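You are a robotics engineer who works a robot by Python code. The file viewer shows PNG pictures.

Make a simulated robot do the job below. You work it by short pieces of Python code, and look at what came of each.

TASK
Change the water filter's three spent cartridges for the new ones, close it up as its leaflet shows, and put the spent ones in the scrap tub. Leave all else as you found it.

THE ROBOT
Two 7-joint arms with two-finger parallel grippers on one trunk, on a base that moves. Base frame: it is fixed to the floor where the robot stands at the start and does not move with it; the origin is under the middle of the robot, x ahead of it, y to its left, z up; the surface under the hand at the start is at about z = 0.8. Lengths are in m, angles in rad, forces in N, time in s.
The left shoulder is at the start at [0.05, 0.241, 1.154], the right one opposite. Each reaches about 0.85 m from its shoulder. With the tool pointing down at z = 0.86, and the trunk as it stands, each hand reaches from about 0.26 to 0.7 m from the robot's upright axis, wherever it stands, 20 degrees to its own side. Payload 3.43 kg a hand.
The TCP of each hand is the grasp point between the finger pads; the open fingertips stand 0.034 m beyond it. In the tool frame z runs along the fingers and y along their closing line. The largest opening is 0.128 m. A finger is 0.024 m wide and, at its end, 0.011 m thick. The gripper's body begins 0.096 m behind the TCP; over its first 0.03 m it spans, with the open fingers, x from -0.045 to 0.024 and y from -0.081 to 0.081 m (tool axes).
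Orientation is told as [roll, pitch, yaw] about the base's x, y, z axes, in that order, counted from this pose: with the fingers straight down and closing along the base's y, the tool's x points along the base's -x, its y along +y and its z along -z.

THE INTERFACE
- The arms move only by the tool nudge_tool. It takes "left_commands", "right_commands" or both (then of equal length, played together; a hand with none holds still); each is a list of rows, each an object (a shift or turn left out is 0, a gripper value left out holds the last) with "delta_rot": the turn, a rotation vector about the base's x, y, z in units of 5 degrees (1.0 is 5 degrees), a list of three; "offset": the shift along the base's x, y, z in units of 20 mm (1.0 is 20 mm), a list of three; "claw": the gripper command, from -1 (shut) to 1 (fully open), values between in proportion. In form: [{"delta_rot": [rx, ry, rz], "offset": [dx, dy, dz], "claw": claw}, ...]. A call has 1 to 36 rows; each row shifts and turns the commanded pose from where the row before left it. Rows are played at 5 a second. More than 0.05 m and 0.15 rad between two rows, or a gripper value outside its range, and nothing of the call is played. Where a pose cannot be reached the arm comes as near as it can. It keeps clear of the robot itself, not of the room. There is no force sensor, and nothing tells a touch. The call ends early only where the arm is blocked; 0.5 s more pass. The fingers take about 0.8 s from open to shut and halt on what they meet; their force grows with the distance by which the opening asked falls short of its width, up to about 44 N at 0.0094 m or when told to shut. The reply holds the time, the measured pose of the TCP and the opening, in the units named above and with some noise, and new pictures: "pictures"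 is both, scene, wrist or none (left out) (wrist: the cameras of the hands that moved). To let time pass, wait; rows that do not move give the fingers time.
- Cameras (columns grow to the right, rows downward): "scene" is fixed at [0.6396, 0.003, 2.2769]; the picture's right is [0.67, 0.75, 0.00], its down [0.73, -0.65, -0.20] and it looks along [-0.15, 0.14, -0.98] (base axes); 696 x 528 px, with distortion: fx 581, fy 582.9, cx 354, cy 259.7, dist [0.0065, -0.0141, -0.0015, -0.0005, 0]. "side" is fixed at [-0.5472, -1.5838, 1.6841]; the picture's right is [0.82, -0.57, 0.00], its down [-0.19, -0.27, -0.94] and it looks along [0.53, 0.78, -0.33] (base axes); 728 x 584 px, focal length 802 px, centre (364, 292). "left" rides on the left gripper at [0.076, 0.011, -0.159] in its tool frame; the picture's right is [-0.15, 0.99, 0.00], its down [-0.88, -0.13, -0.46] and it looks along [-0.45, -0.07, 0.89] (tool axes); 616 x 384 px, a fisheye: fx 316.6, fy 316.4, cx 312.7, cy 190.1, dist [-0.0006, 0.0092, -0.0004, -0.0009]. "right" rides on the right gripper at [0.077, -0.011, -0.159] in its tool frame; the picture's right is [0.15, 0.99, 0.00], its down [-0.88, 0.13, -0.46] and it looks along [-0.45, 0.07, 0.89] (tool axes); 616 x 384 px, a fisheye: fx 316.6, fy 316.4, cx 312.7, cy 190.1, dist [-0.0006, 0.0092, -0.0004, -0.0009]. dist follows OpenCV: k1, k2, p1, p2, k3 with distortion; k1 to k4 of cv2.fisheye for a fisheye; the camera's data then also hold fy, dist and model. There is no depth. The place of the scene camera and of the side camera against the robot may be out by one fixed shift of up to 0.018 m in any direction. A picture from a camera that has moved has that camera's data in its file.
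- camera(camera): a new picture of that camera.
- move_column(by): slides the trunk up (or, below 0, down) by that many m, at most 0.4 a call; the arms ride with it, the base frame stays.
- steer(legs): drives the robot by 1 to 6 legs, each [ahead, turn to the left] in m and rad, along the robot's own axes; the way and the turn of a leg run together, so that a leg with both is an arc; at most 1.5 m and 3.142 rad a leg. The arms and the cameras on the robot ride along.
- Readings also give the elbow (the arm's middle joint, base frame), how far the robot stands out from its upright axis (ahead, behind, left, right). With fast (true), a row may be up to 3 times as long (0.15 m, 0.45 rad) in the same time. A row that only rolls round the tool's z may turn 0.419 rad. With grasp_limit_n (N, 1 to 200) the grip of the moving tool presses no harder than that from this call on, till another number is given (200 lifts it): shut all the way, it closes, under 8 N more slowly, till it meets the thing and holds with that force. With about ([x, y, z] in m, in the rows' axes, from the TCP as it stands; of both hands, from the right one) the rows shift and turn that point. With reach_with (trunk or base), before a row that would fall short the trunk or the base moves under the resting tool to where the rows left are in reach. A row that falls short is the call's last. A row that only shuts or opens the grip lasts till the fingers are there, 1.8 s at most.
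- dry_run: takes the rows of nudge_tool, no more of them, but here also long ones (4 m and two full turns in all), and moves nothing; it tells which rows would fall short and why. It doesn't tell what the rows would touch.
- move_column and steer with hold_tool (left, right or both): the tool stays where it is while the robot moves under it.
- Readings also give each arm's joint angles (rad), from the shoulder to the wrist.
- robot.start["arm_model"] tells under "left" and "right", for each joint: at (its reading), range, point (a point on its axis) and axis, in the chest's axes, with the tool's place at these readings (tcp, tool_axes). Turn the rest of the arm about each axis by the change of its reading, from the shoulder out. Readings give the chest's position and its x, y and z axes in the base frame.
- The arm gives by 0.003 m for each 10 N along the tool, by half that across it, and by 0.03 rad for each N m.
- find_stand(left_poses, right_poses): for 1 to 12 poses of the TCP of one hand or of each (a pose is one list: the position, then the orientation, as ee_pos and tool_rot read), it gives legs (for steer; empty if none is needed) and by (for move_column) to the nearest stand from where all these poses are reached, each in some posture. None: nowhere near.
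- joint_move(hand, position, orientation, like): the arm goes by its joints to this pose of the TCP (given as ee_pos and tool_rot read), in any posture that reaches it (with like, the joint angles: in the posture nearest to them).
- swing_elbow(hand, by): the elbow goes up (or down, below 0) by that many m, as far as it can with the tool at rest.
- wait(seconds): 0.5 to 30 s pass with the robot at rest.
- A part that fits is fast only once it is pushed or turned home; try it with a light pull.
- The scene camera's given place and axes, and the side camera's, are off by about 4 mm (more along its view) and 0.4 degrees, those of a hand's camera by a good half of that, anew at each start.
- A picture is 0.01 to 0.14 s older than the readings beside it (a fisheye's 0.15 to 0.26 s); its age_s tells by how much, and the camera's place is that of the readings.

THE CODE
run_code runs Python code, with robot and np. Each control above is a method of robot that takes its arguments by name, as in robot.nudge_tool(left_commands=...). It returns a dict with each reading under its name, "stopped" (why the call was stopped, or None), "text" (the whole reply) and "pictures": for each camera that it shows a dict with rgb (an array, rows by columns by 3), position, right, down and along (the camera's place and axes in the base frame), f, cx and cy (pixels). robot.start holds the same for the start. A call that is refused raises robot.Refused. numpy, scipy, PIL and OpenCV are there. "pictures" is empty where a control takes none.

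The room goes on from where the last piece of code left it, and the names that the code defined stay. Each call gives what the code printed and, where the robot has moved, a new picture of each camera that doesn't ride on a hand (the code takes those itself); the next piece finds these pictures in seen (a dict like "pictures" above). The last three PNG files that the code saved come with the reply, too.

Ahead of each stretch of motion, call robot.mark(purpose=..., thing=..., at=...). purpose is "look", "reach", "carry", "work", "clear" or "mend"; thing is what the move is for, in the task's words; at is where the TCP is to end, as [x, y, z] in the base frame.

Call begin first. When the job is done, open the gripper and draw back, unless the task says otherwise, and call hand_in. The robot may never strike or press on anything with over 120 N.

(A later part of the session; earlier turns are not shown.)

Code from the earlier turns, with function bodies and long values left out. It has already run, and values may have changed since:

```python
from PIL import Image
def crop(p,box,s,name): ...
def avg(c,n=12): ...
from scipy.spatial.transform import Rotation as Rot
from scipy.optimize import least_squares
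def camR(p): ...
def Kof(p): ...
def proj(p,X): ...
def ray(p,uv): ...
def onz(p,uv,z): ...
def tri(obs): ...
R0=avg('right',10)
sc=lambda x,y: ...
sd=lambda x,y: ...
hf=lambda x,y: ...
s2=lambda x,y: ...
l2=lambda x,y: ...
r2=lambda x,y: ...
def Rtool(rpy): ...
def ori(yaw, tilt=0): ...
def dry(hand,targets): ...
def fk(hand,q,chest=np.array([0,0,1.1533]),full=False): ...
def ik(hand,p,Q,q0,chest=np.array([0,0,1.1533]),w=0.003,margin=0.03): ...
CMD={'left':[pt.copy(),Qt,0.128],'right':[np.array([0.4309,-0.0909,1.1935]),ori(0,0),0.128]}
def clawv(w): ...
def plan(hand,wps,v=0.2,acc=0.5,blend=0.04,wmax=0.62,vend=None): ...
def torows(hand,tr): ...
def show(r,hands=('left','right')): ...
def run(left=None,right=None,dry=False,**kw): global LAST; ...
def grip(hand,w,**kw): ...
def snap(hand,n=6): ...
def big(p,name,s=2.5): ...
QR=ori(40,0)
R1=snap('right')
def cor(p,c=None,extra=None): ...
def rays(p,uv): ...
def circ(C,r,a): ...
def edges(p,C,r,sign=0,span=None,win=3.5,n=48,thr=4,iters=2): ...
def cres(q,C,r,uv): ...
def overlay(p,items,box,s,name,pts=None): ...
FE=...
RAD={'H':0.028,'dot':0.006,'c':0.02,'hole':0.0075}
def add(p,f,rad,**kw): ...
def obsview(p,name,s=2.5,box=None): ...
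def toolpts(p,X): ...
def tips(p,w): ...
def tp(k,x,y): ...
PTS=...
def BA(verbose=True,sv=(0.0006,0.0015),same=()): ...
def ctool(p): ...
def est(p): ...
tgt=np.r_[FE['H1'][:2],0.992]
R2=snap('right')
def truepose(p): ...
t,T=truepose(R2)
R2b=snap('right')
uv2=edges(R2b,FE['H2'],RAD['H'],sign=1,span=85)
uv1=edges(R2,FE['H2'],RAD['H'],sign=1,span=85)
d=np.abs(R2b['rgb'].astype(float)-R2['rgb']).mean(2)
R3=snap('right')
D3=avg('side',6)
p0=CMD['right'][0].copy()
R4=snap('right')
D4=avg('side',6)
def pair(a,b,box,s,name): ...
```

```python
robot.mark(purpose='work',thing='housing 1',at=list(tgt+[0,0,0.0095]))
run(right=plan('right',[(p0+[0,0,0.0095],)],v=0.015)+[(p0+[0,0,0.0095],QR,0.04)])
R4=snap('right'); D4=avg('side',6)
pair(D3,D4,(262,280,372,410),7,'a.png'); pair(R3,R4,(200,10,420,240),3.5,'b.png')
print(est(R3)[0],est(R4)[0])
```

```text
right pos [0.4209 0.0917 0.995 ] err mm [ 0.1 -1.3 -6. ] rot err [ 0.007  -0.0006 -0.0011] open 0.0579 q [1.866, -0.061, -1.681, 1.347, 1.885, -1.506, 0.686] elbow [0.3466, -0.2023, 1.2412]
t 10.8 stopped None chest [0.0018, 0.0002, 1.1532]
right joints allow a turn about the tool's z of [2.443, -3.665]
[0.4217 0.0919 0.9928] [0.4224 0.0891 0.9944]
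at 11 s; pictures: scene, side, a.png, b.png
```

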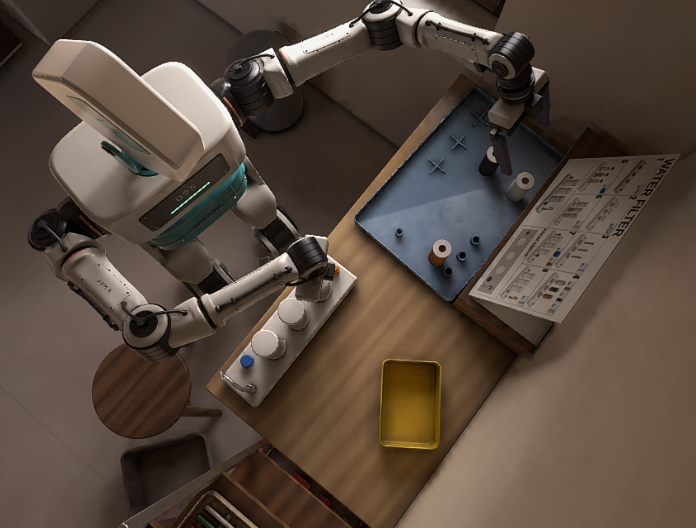

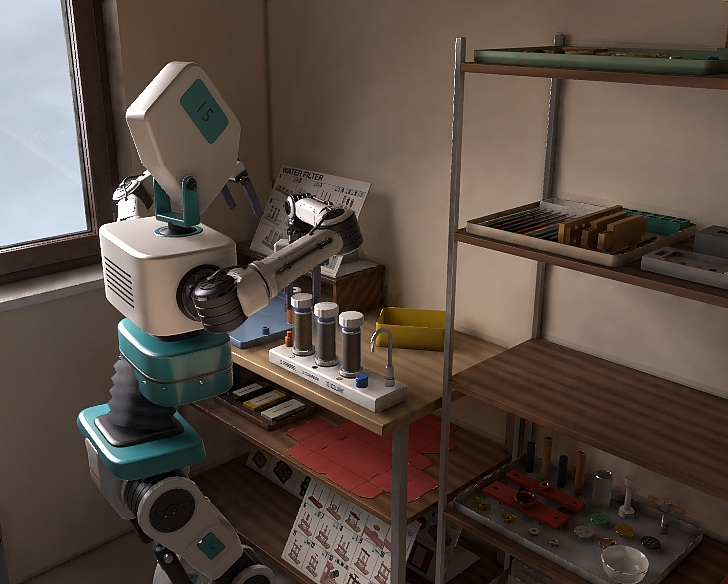

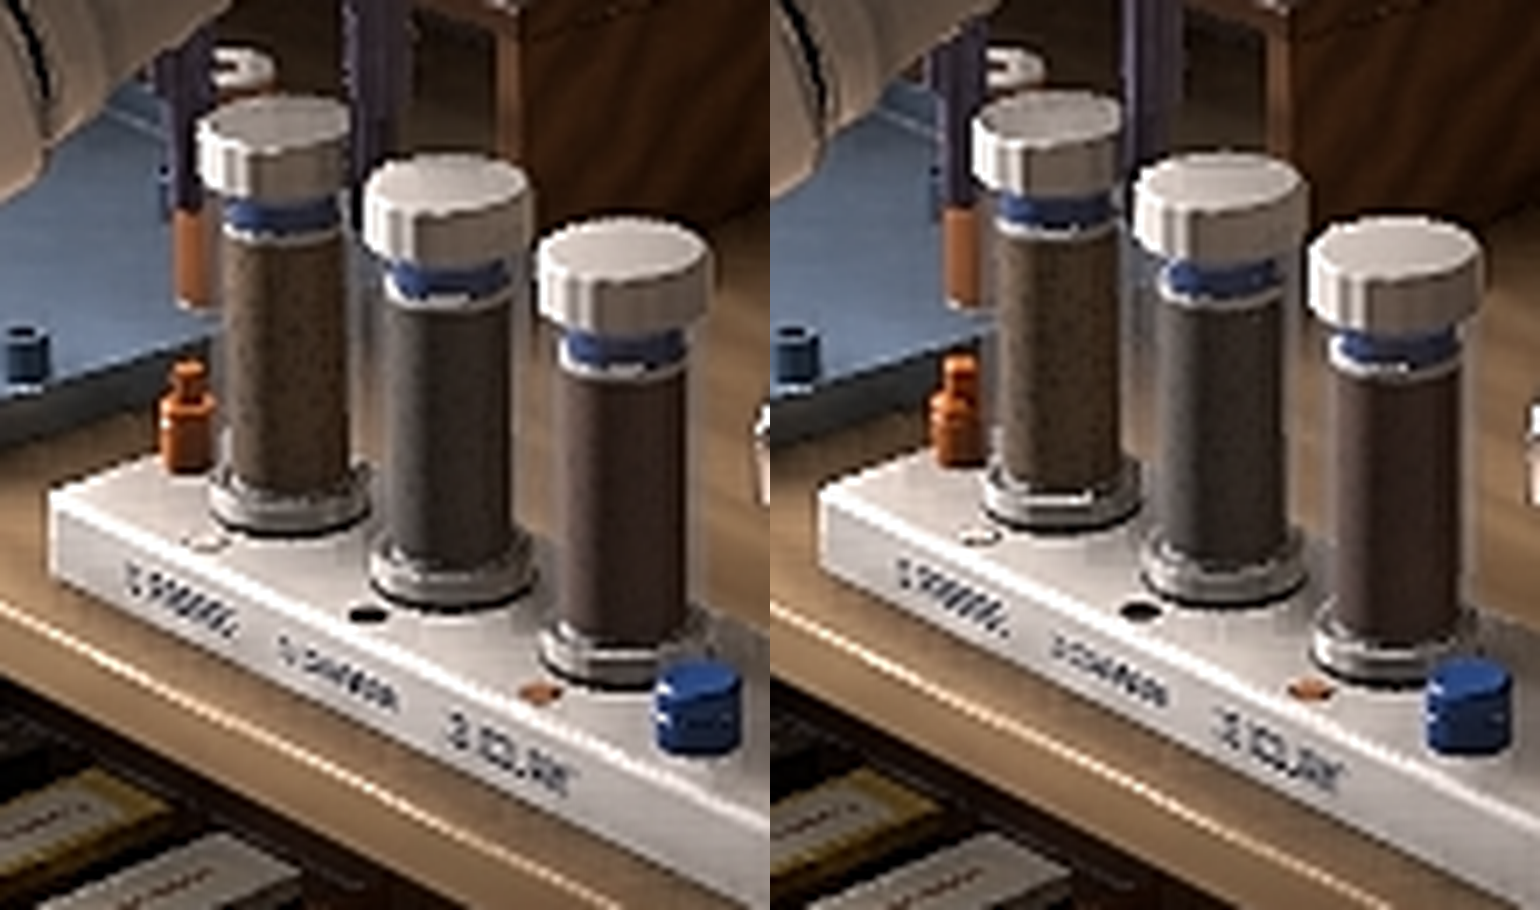

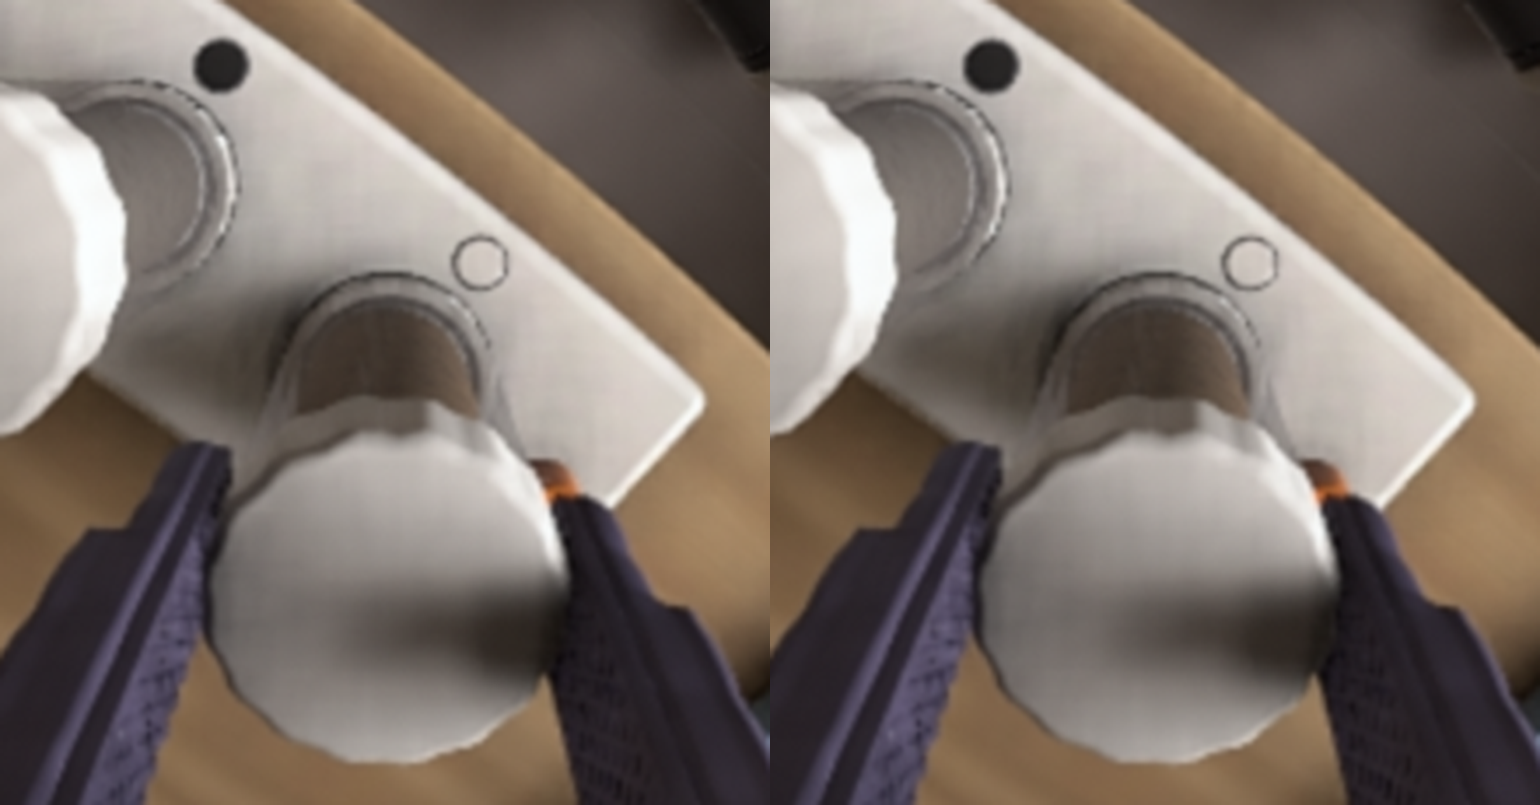

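```python
robot.mark(purpose='work',thing='housing 1',at=list(tgt))
p1=p0+[0,0,0.001]
tr=[(p0+[0,0,0.005],QR,0.04),(p1,QR,0.04),(p1,ori(42,0),0.04),(p1,ori(44.5,0),0.04),(p1,ori(46,0),0.04),(p1,ori(46,0),0.04)]
run(right=tr)
R5=snap('right'); D5=avg('side',6)
pair(D3,D5,(262,280,412,415),5,'a.png'); pair(R3,R5,(200,10,420,240),3.5,'b.png')
```

```text
right pos [0.4216 0.0912 0.9918] err mm [ 0.8 -1.8 -0.7] rot err [ 0.0036 -0.0035 -0.0019] open 0.0579 q [1.852, -0.068, -1.672, 1.339, 1.869, -1.518, 0.585] elbow [0.3453, -0.1966, 1.2356]
t 12.0 stopped None chest [0.0009, 0.0005, 1.1536]
right joints allow a turn about the tool's z of [2.618, -3.491]
at 12 s; pictures: scene, side, a.png, b.png
```

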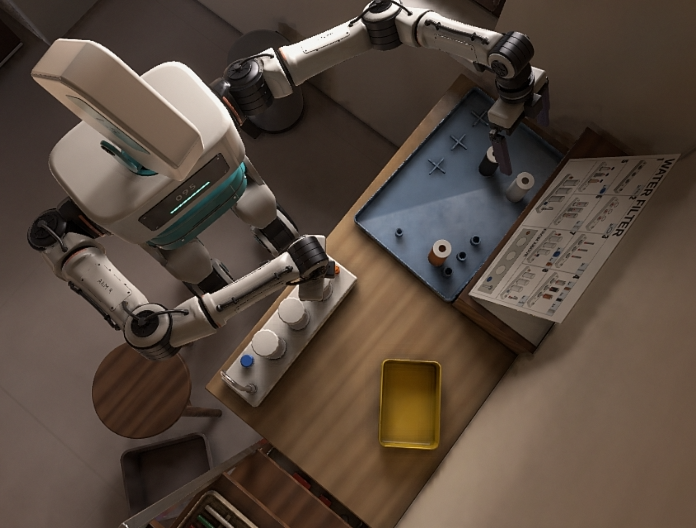

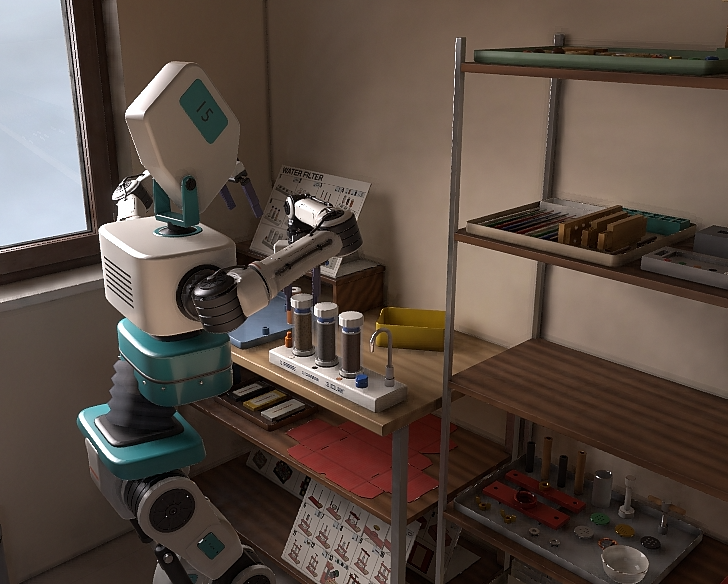

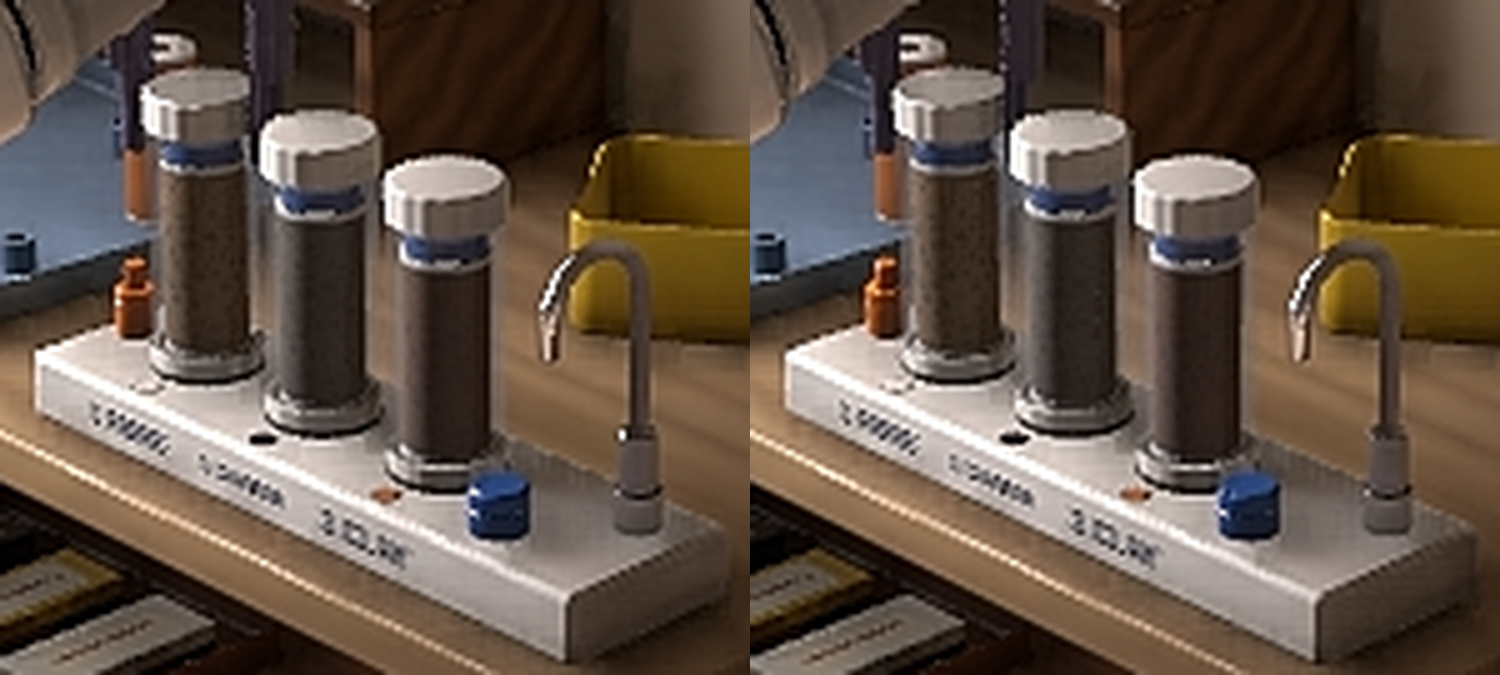

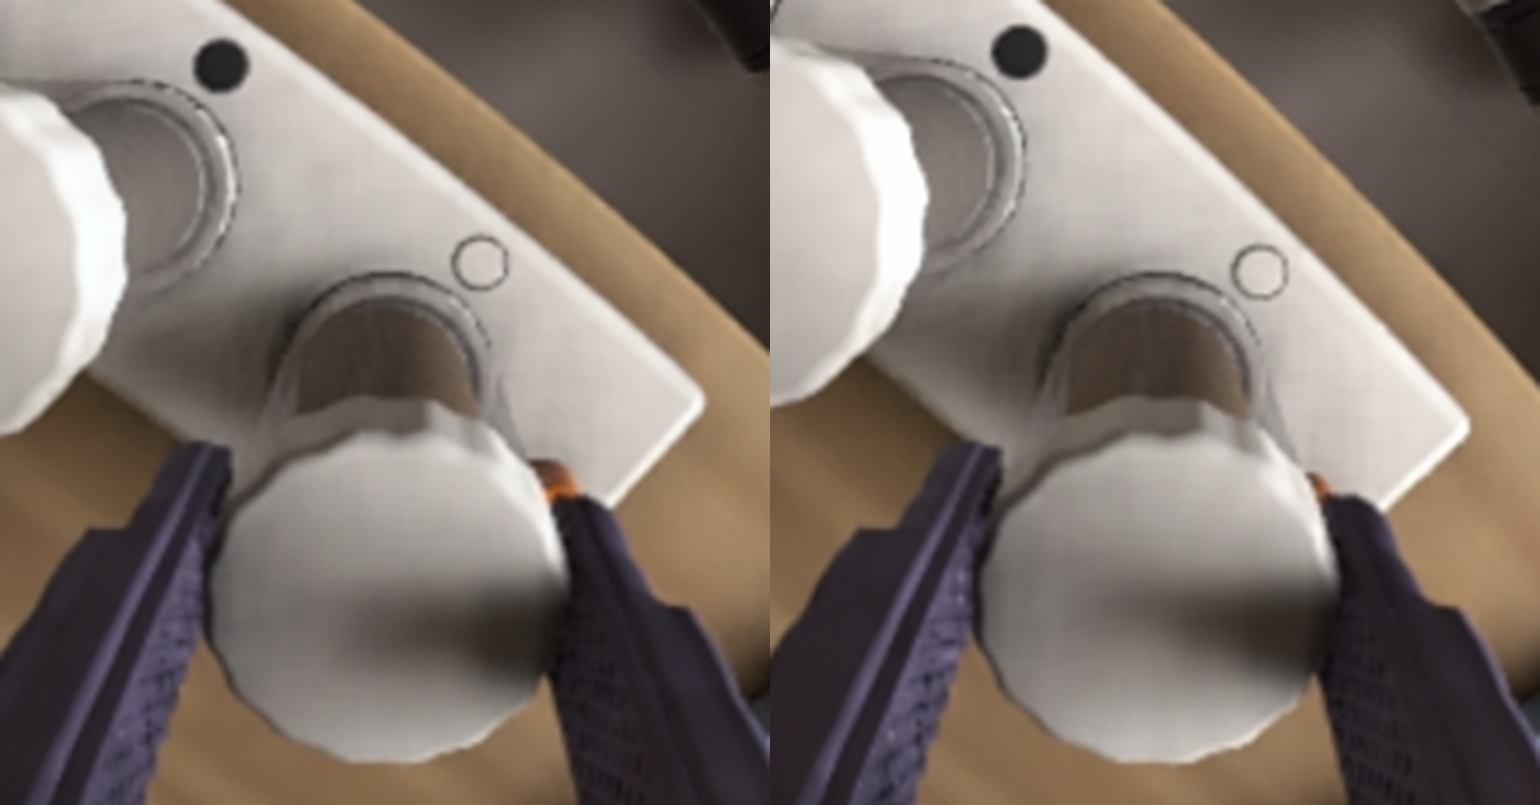

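```python
robot.mark(purpose='work',thing='housing 1',at=list(tgt+[0,0,0.003]))
p1=p0+[0,0,0.003]
yaw=46
for k in range(4):
    r=run(right=[(p1,ori(yaw+a,0),0.04) for a in (5,11,17,22)]); yaw+=22
    ye=(Rot.from_euler('xyz',r['right_tool_rot'])*CMD['right'][1].inv()).as_rotvec()[2]
    if abs(ye)>0.02 or r['right_ee_pos'][2]>0.9938: break
print(yaw)
R5=snap('right'); D5=avg('side',6)
pair(D3,D5,(262,280,412,415),5,'a.png'); pair(R3,R5,(200,10,420,240),3.5,'b.png')
```

```text
right pos [0.4217 0.0912 0.992 ] err mm [ 0.9 -1.8 -2.5] rot err [ 0.0033 -0.0024 -0.0018] open 0.0579 q [1.82, -0.065, -1.63, 1.339, 1.829, -1.552, 0.208] elbow [0.3498, -0.2014, 1.2281]
t 13.4 stopped None chest [0.0011, 0.0006, 1.1536]
right joints allow a turn about the tool's z of [2.967, -3.142]
right pos [0.4217 0.0912 0.9922] err mm [ 0.9 -1.8 -2.3] rot err [ 0.002   0.001  -0.0058] open 0.0579 q [1.808, -0.065, -1.611, 1.335, 1.813, -1.569, -0.169] elbow [0.3515, -0.1997, 1.2256]
t 14.5 stopped None chest [0.0012, -0.0003, 1.1512]
right joints allow a turn about the tool's z of [3.316, -2.793]
right pos [0.4218 0.0912 0.9923] err mm [ 1.  -1.8 -2.2] rot err [ 0.0041  0.0006 -0.0048] open 0.0579 q [1.796, -0.065, -1.593, 1.332, 1.799, -1.585, -0.553] elbow [0.352, -0.1997, 1.221]
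t 15.6 stopped None chest [0.0002, 0.0001, 1.1503]
right joints allow a turn about the tool's z of [3.665, -2.443]
right pos [0.4226 0.0914 0.9928] err mm [ 1.8 -1.6 -1.7] rot err [ 0.0029  0.0028 -0.0047] open 0.0579 q [1.775, -0.066, -1.576, 1.332, 1.775, -1.599, -0.934] elbow [0.3502, -0.2015, 1.2177]
t 16.7 stopped None chest [0.0006, 0.0007, 1.1538]
right joints allow a turn about the tool's z of [4.189, -2.094]
134
at 17 s; pictures: scene, side, a.png, b.png
```

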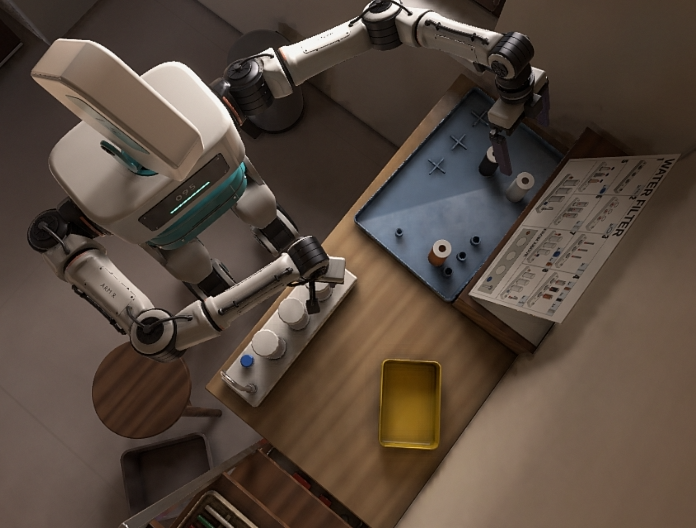

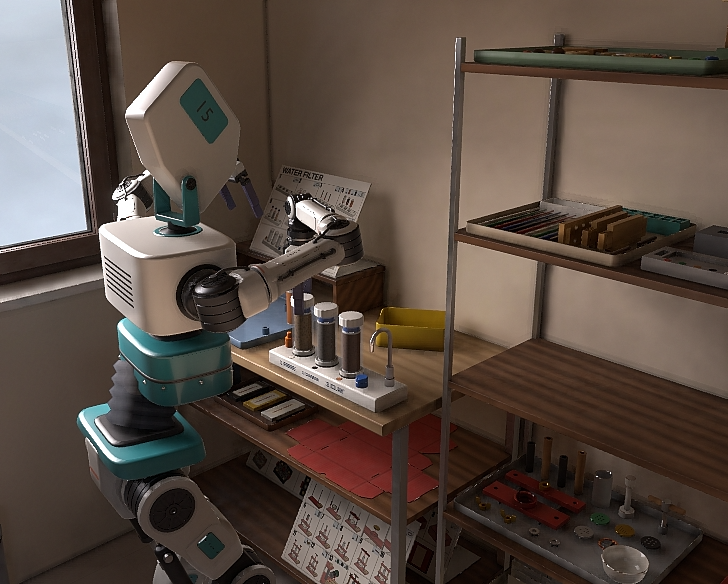

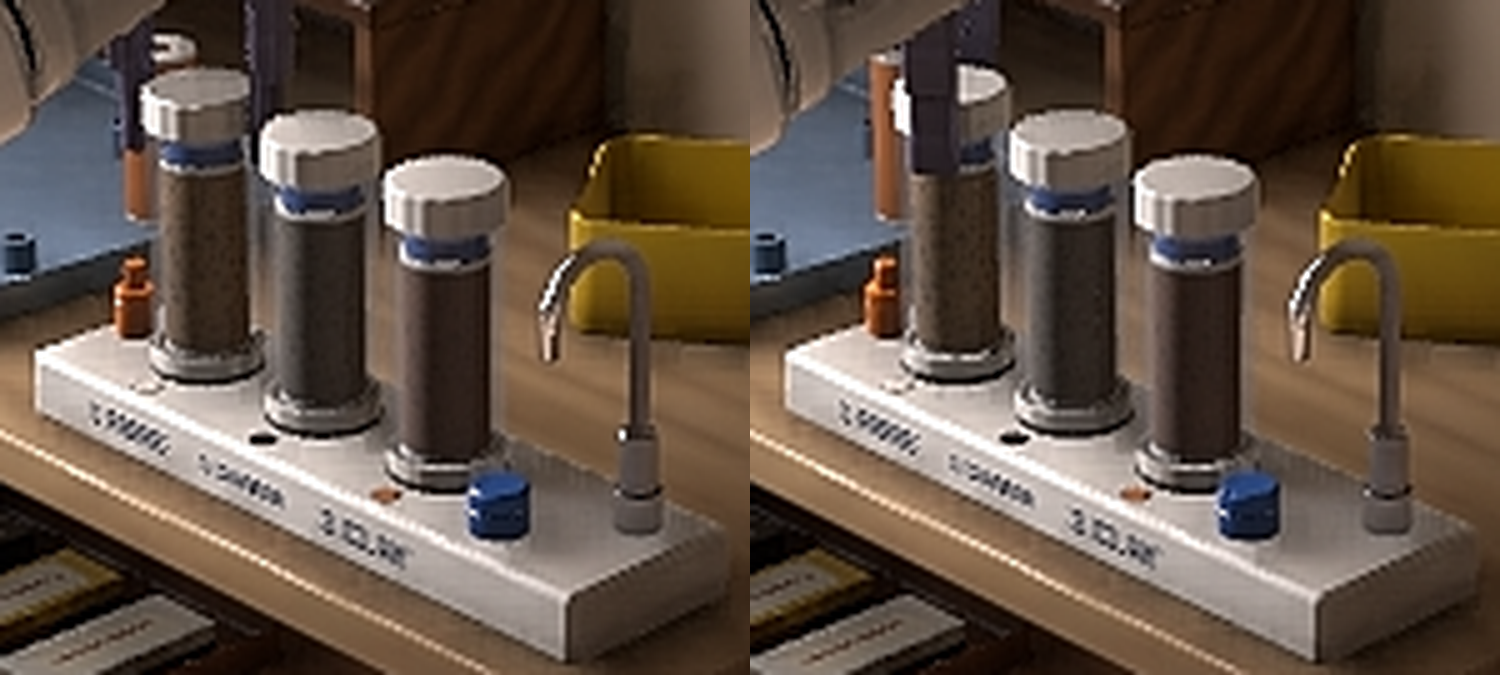

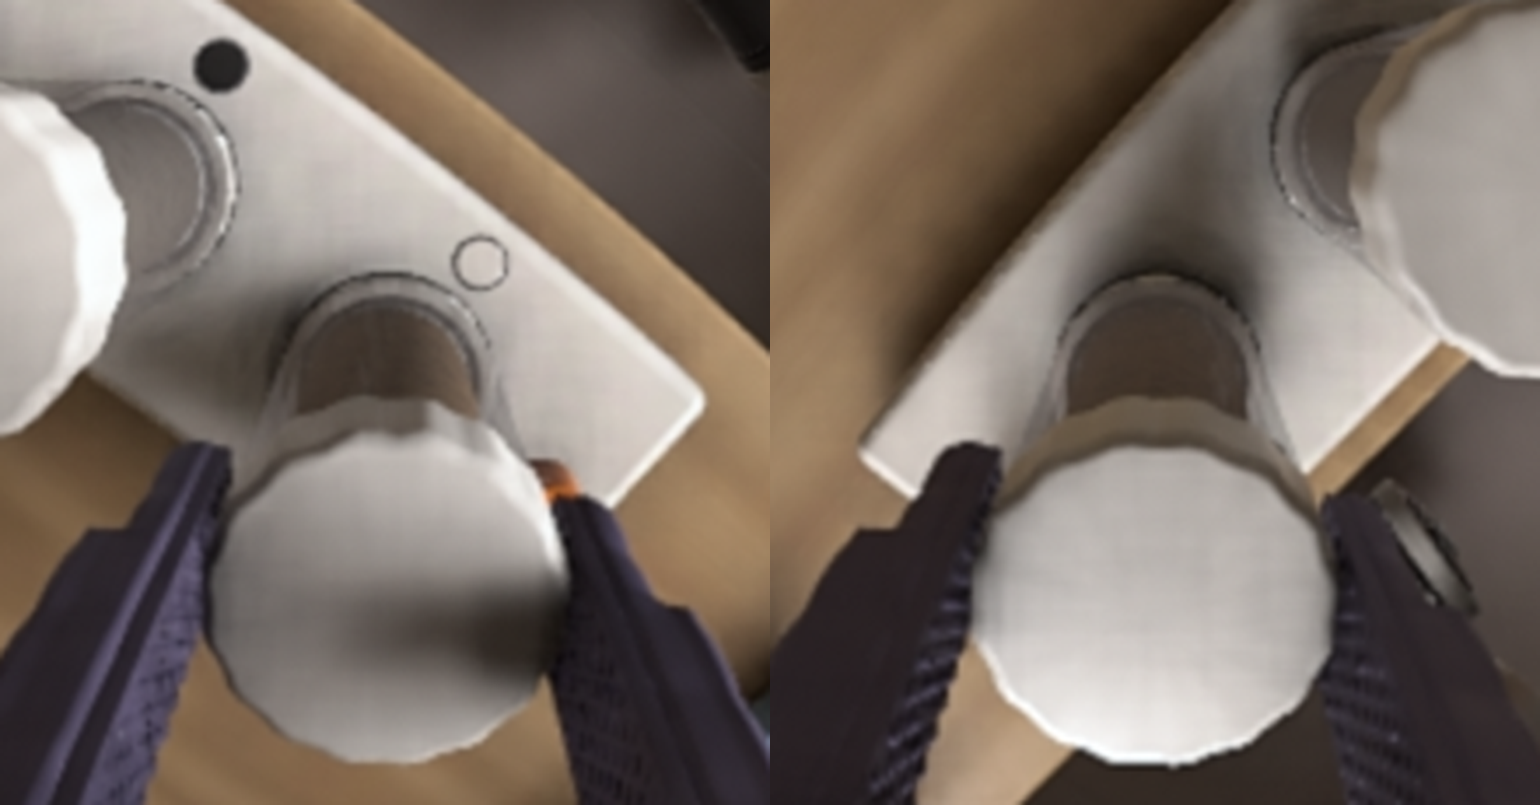

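```python
robot.mark(purpose='work',thing='housing 1',at=list(tgt+[0,0,0.005]))
for k in range(2):
    tr=[(p1+[0,0,0.0007*a/55],ori(yaw+a,0),0.04) for a in (6,14,22,30,38,46,53,55)]; 
    r=run(right=tr); yaw+=55; p1=tr[-1][0]
    ye=(Rot.from_euler('xyz',r['right_tool_rot'])*CMD['right'][1].inv()).as_rotvec()[2]
    if abs(ye)>0.02 or r['right_ee_pos'][2]>p1[2]-0.0003: break
print(yaw)
R6=snap('right'); D5=avg('side',6)
pair(D3,D5,(262,280,412,415),5,'a.png'); pair(R3,R6,(200,10,420,240),3.5,'b.png')
```

```text
right pos [0.4227 0.0916 0.9933] err mm [ 1.9 -1.4 -1.9] rot err [-0.0016  0.0038 -0.0115] open 0.0579 q [1.733, -0.068, -1.522, 1.33, 1.721, -1.648, -1.88] elbow [0.3555, -0.1981, 1.2047]
t 18.6 stopped None chest [0.0009, 0.001, 1.1535]
right joints allow a turn about the tool's z of [5.061, -1.047]
right pos [0.4218 0.0926 0.9935] err mm [ 1.  -0.4 -2.4] rot err [-0.0023  0.0022 -0.0044] open 0.0579 q [1.712, -0.073, -1.496, 1.326, 1.693, -1.67, -2.841] elbow [0.3529, -0.2001, 1.2002]
t 20.5 stopped None chest [0.0004, 0.001, 1.1537]
right joints allow a turn about the tool's z of [6.109, -0.175]
244
at 21 s; pictures: scene, side, a.png, b.png
```

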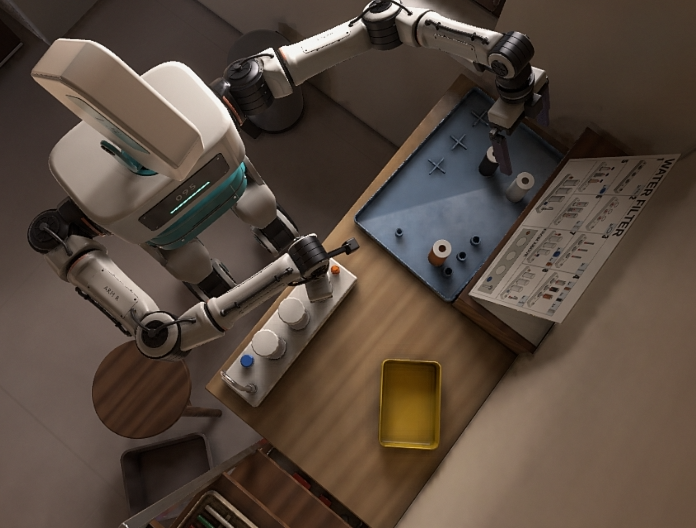

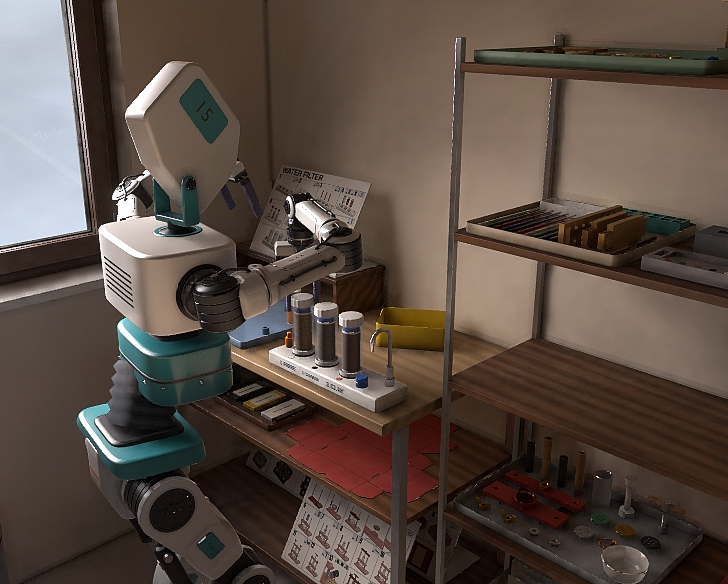

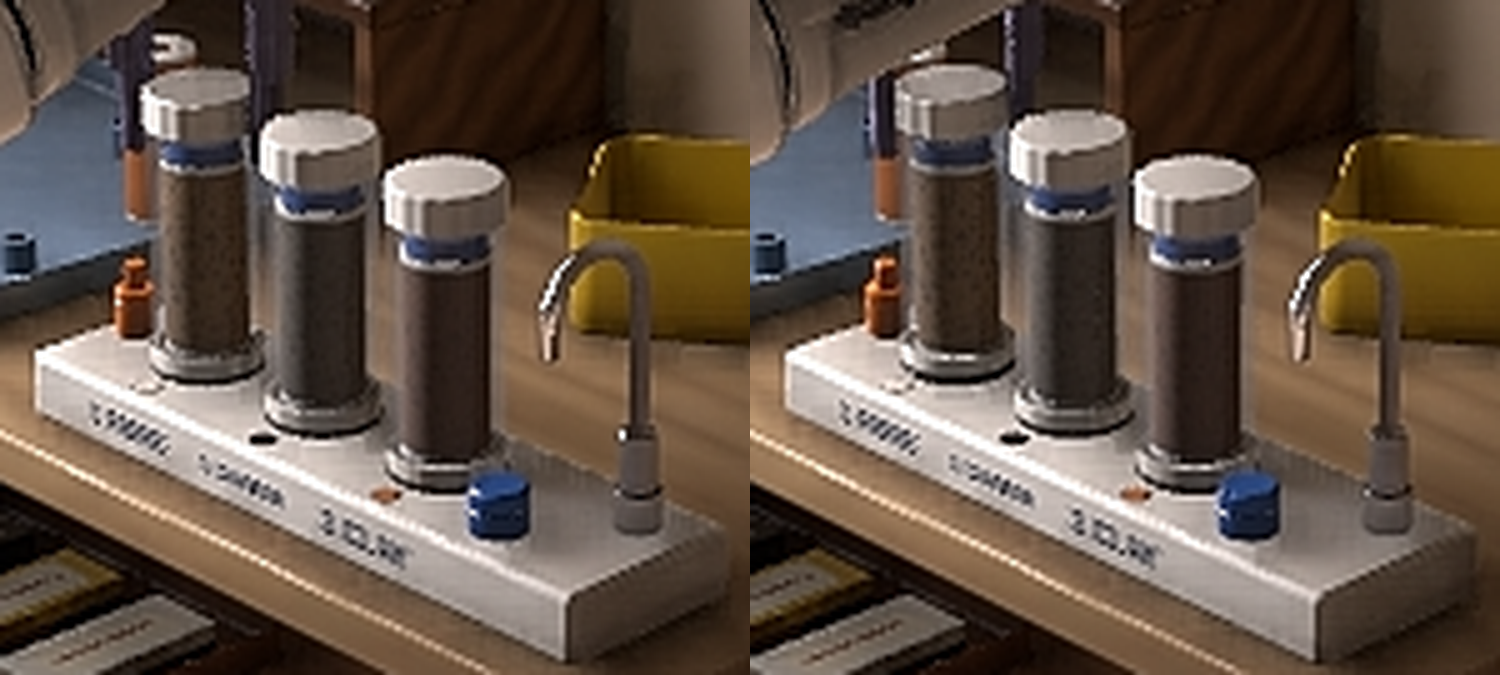

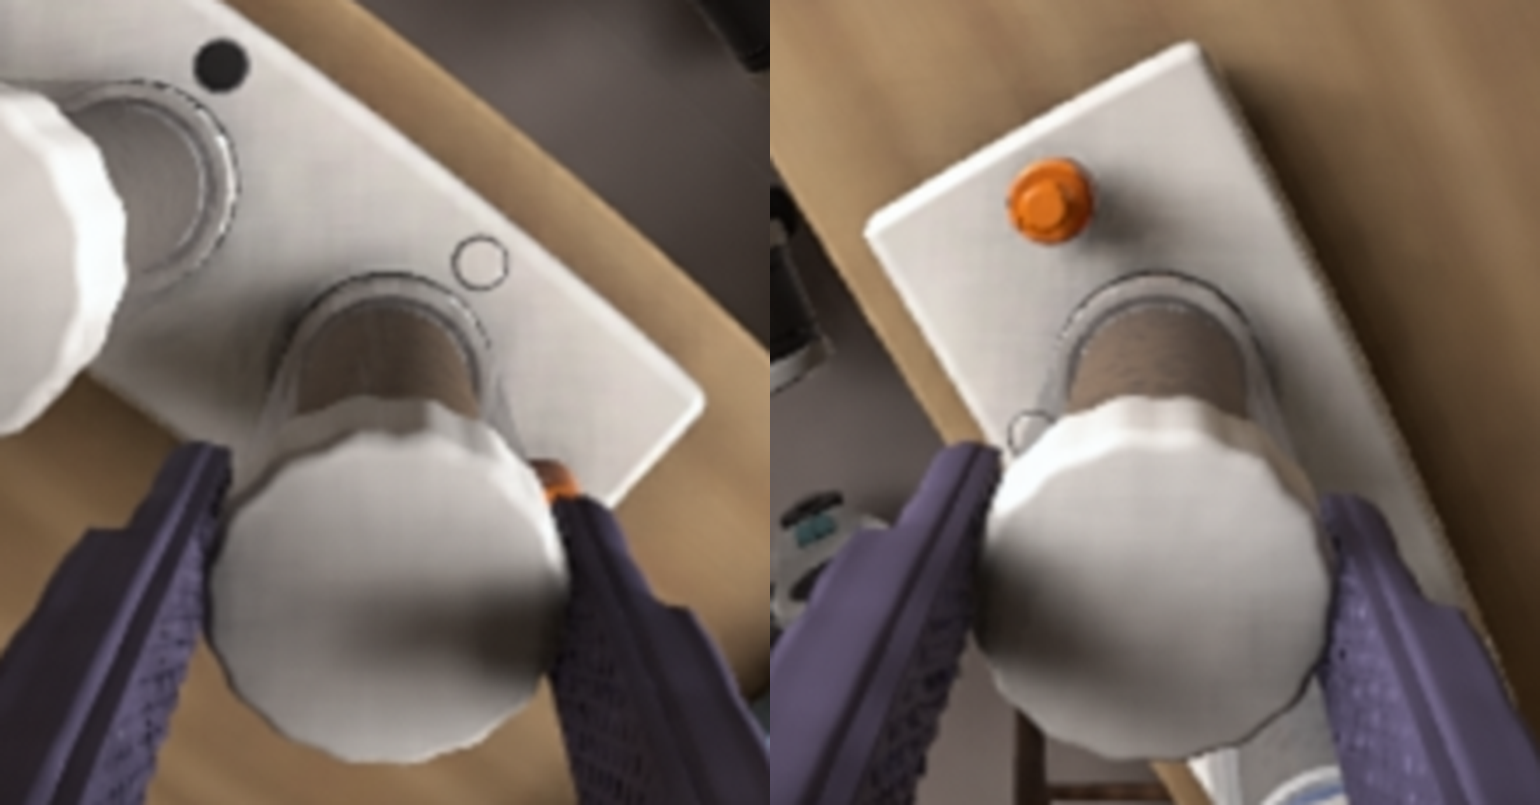

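```python
def roll(hand,y0,y1,w,step=23.0):
    p=CMD[hand][0]; n=int(np.ceil(abs(y1-y0)/step))+1
    wt=np.r_[0.5,np.ones(n-2),0.5] if n>2 else np.ones(n); a=y0+(y1-y0)*np.cumsum(wt)/wt.sum()
    return [(p.copy(),ori(x,0),w) for x in a]
robot.mark(purpose='work',thing='housing 1',at=list(tgt+[0,0,0.002]))
p2=p1+[0.0003,0,-0.0022]
run(right=[(p2,CMD['right'][1],0.04),(p2,CMD['right'][1],0.074)])
run(right=roll('right',244,-85,0.074))
R7=snap('right')
uv=edges(R7,FE['H1']+[0.001,0,0.002],RAD['H'],sign=1,span=70)
def locate(p,uv,r,z,C0=None,free_z=False):
    q=cor(p); 
    if C0 is None:
        d=rays(q,uv); C0=(q['position']+d*((z-q['position'][2])/d[:,2])[:,None]).mean(0)
    f=least_squares(lambda x:cres(q,np.r_[x[:2],x[2] if free_z else z],r,uv),np.r_[C0[:2],z] if free_z else np.array(C0[:2]),x_scale=1e-3,loss='soft_l1',f_scale=0.5)
    return np.r_[f.x[:2],f.x[2] if free_z else z],np.std(f.fun)
C,s=locate(R7,uv,RAD['H'],ctool(R7)[0][2]+0.0035,FE['H1']); t,T=ctool(R7); print(C,s,(C-t)@T)
overlay(R7,[(C,RAD['H'])],(0,0,616,384),2,'a.png',uv)
```

```text
right pos [0.4228 0.0935 0.9957] err mm [1.7 0.5 2. ] rot err [-0.0023  0.0022 -0.0044] open 0.0736 q [1.712, -0.077, -1.494, 1.323, 1.693, -1.672, -2.843] elbow [0.3547, -0.1981, 1.2005]
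t 21.7 stopped None chest [-0.0001, 0.0001, 1.154]
right joints allow a turn about the tool's z of [6.109, -0.175]
right pos [0.4224 0.0934 0.994 ] err mm [1.3 0.4 0.3] rot err [-0.0012  0.0019 -0.0075] open 0.0736 q [2.014, -0.108, -1.873, 1.325, 2.096, -1.372, 2.801] elbow [0.3285, -0.1882, 1.2811]
t 25.2 stopped None chest [-0.0007, 0.0005, 1.1544]
right joints allow a turn about the tool's z of [0.349, -5.76]
[0.422  0.0927 0.9979] 0.6225245246047438 [ 0.0007  0.0002 -0.0035]
at 25 s; pictures: scene, side, a.png
```

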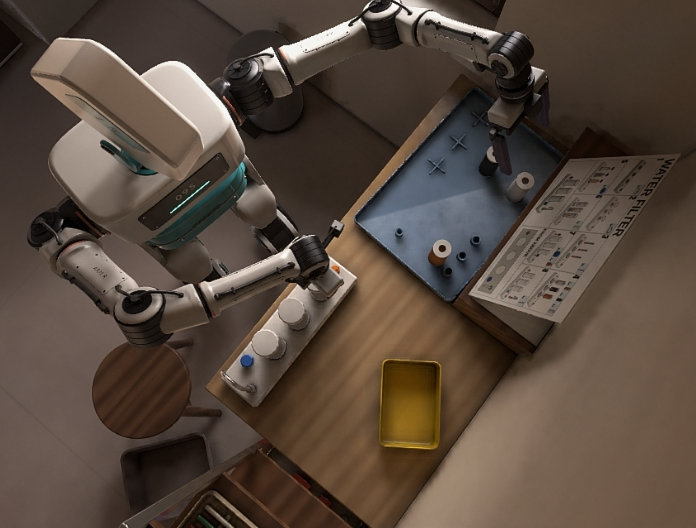

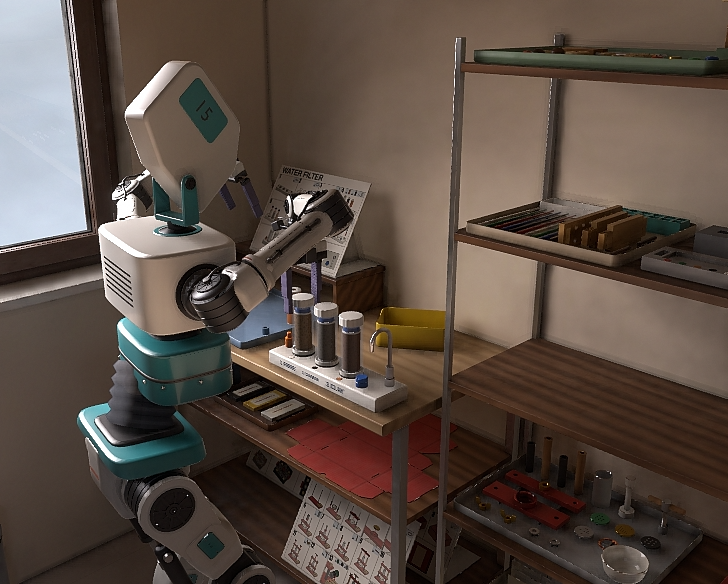

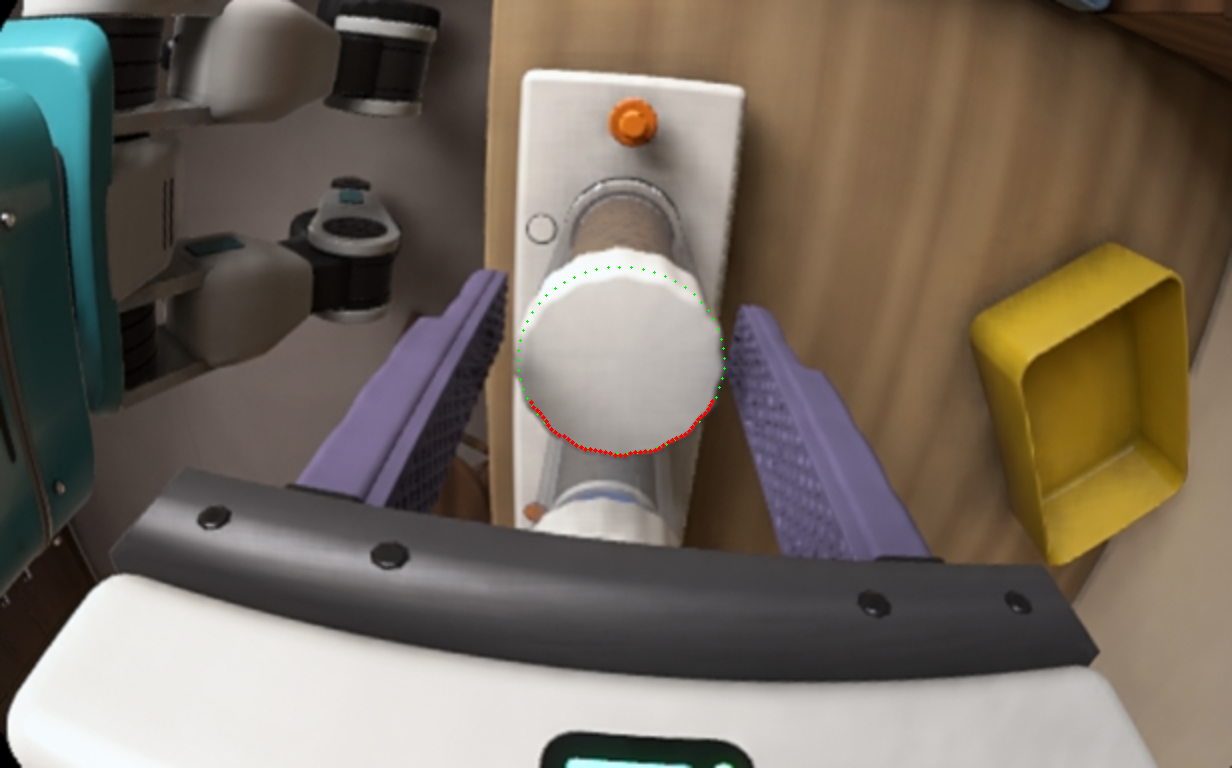

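```python
robot.mark(purpose='work',thing='housing 1',at=list(tgt+[0,0,0.008]))
r=grip('right',0.04); z0=r['right_ee_pos'][2]; yaw=-85; pz=CMD['right'][0].copy()
for k in range(3):
    pz=pz+[0,0,0.004 if k==0 else 0.001]
    first=[(pz.copy(),ori(yaw+7,0),0.04)]
    tr=first+[(pz.copy(),ori(yaw+a,0),0.04) for a in (28,51,74,97,110)]
    r=run(right=tr); yaw+=110
    print('rise',r['right_ee_pos'][2]-z0)
    if r['right_ee_pos'][2]>pz[2]-0.001: break
print(yaw)
R8=snap('right'); D5=avg('side',6)
pair(D3,D5,(262,280,412,415),5,'a.png')
```

```text
right pos [0.4227 0.0936 0.994 ] err mm [1.6 0.6 0.3] rot err [-0.0021  0.0008 -0.0045] open 0.0575 q [2.014, -0.108, -1.873, 1.326, 2.093, -1.372, 2.801] elbow [0.3285, -0.1882, 1.2811]
t 26.0 stopped None chest [-0.0006, 0.0005, 1.1544]
right joints allow a turn about the tool's z of [0.349, -5.76]
right pos [0.4209 0.0916 0.9949] err mm [-0.2 -1.4 -2.8] rot err [ 0.0004 -0.0031 -0.0003] open 0.0575 q [1.862, -0.07, -1.679, 1.339, 1.881, -1.517, 0.948] elbow [0.344, -0.2006, 1.2435]
t 27.6 stopped None chest [-0.0004, 0.0003, 1.1547]
right joints allow a turn about the tool's z of [2.269, -3.84]
rise 0.0009000000000000119
right pos [0.4231 0.0901 0.9966] err mm [ 2.  -2.9 -2.1] rot err [ 0.0014 -0.     -0.0012] open 0.0575 q [1.761, -0.065, -1.55, 1.332, 1.754, -1.623, -0.951] elbow [0.3506, -0.2025, 1.2114]
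t 29.1 stopped None chest [0.0009, -0.0006, 1.1546]
right joints allow a turn about the tool's z of [4.189, -1.92]
rise 0.0026000000000000467
right pos [0.4219 0.0935 0.9971] err mm [ 0.8  0.5 -2.6] rot err [ 0.     -0.      0.0021] open 0.0575 q [1.705, -0.075, -1.473, 1.323, 1.681, -1.689, -2.869] elbow [0.3554, -0.1987, 1.1935]
t 30.7 stopped None chest [0.0008, -0.0001, 1.1533]
right joints allow a turn about the tool's z of [6.109, 0.0]
rise 0.0030999999999999917
245
at 31 s; pictures: scene, side, a.png
```

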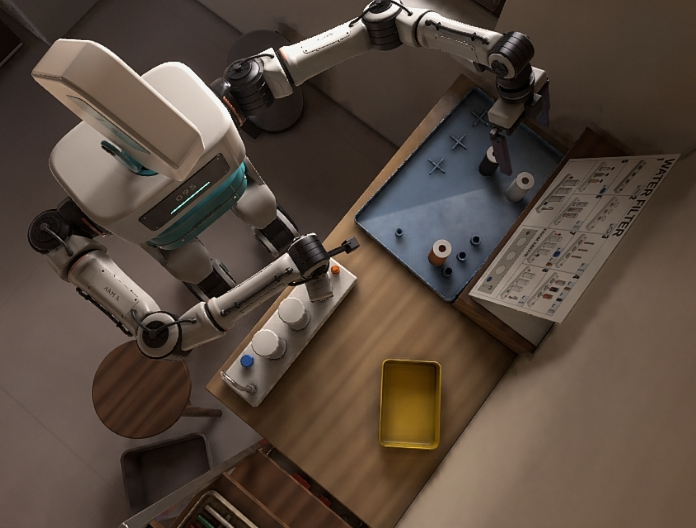

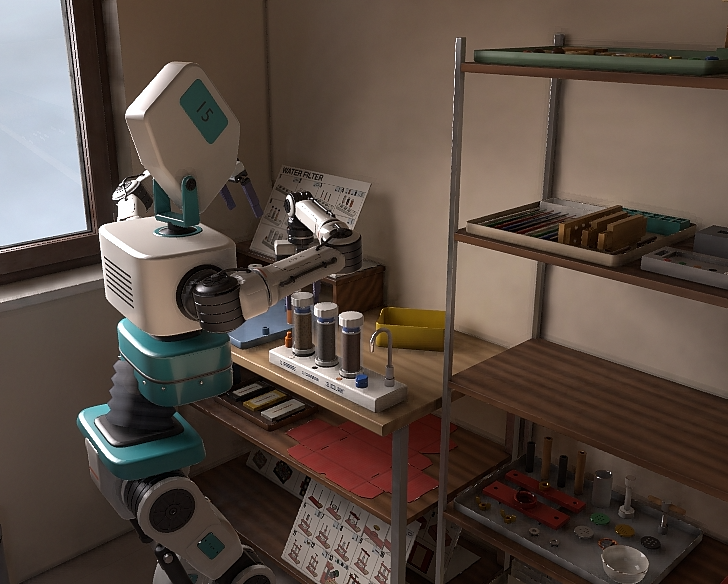

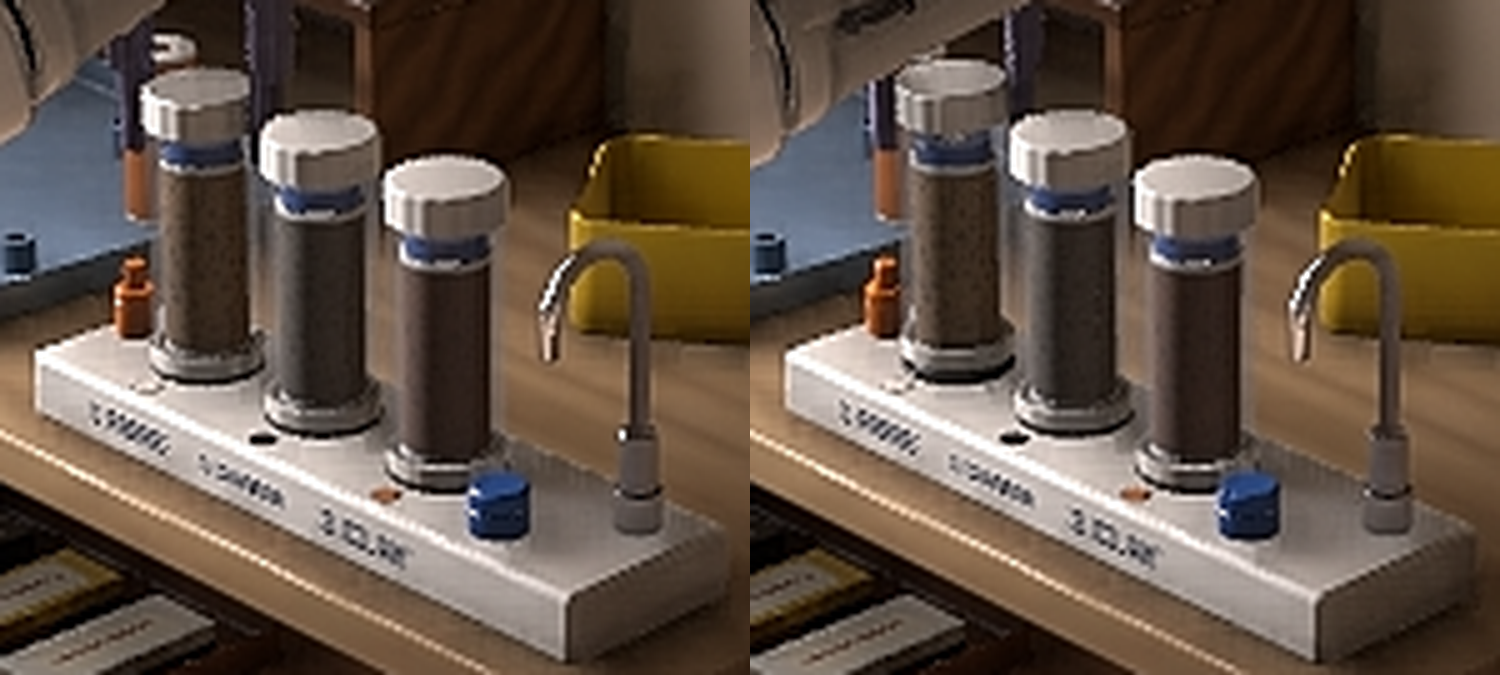

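```python
for a in (5,7,10,15,20):
    run(right=[(pz.copy(),ori(yaw+a,0),0.04)],dry=True)
```

```text
DRY 1 every row is in reach
DRY 1 every row is in reach
DRY 1 every row is in reach
DRY 1 right hand would fall short: row 1 (row 1: joint 7 at its end (1 is at the shoulder); short by 0.0 m and 0.105 rad; another posture of the arm reaches the last pose; with reach_with the robot looks for a place from which the rows are in reach)
DRY 1 right hand would fall short: row 1 (row 1: joint 7 at its end (1 is at the shoulder); short by 0.0 m and 0.209 rad; another posture of the arm reaches the last pose; with reach_with the robot looks for a place from which the rows are in reach)
at 31 s; pictures: scene, side
```

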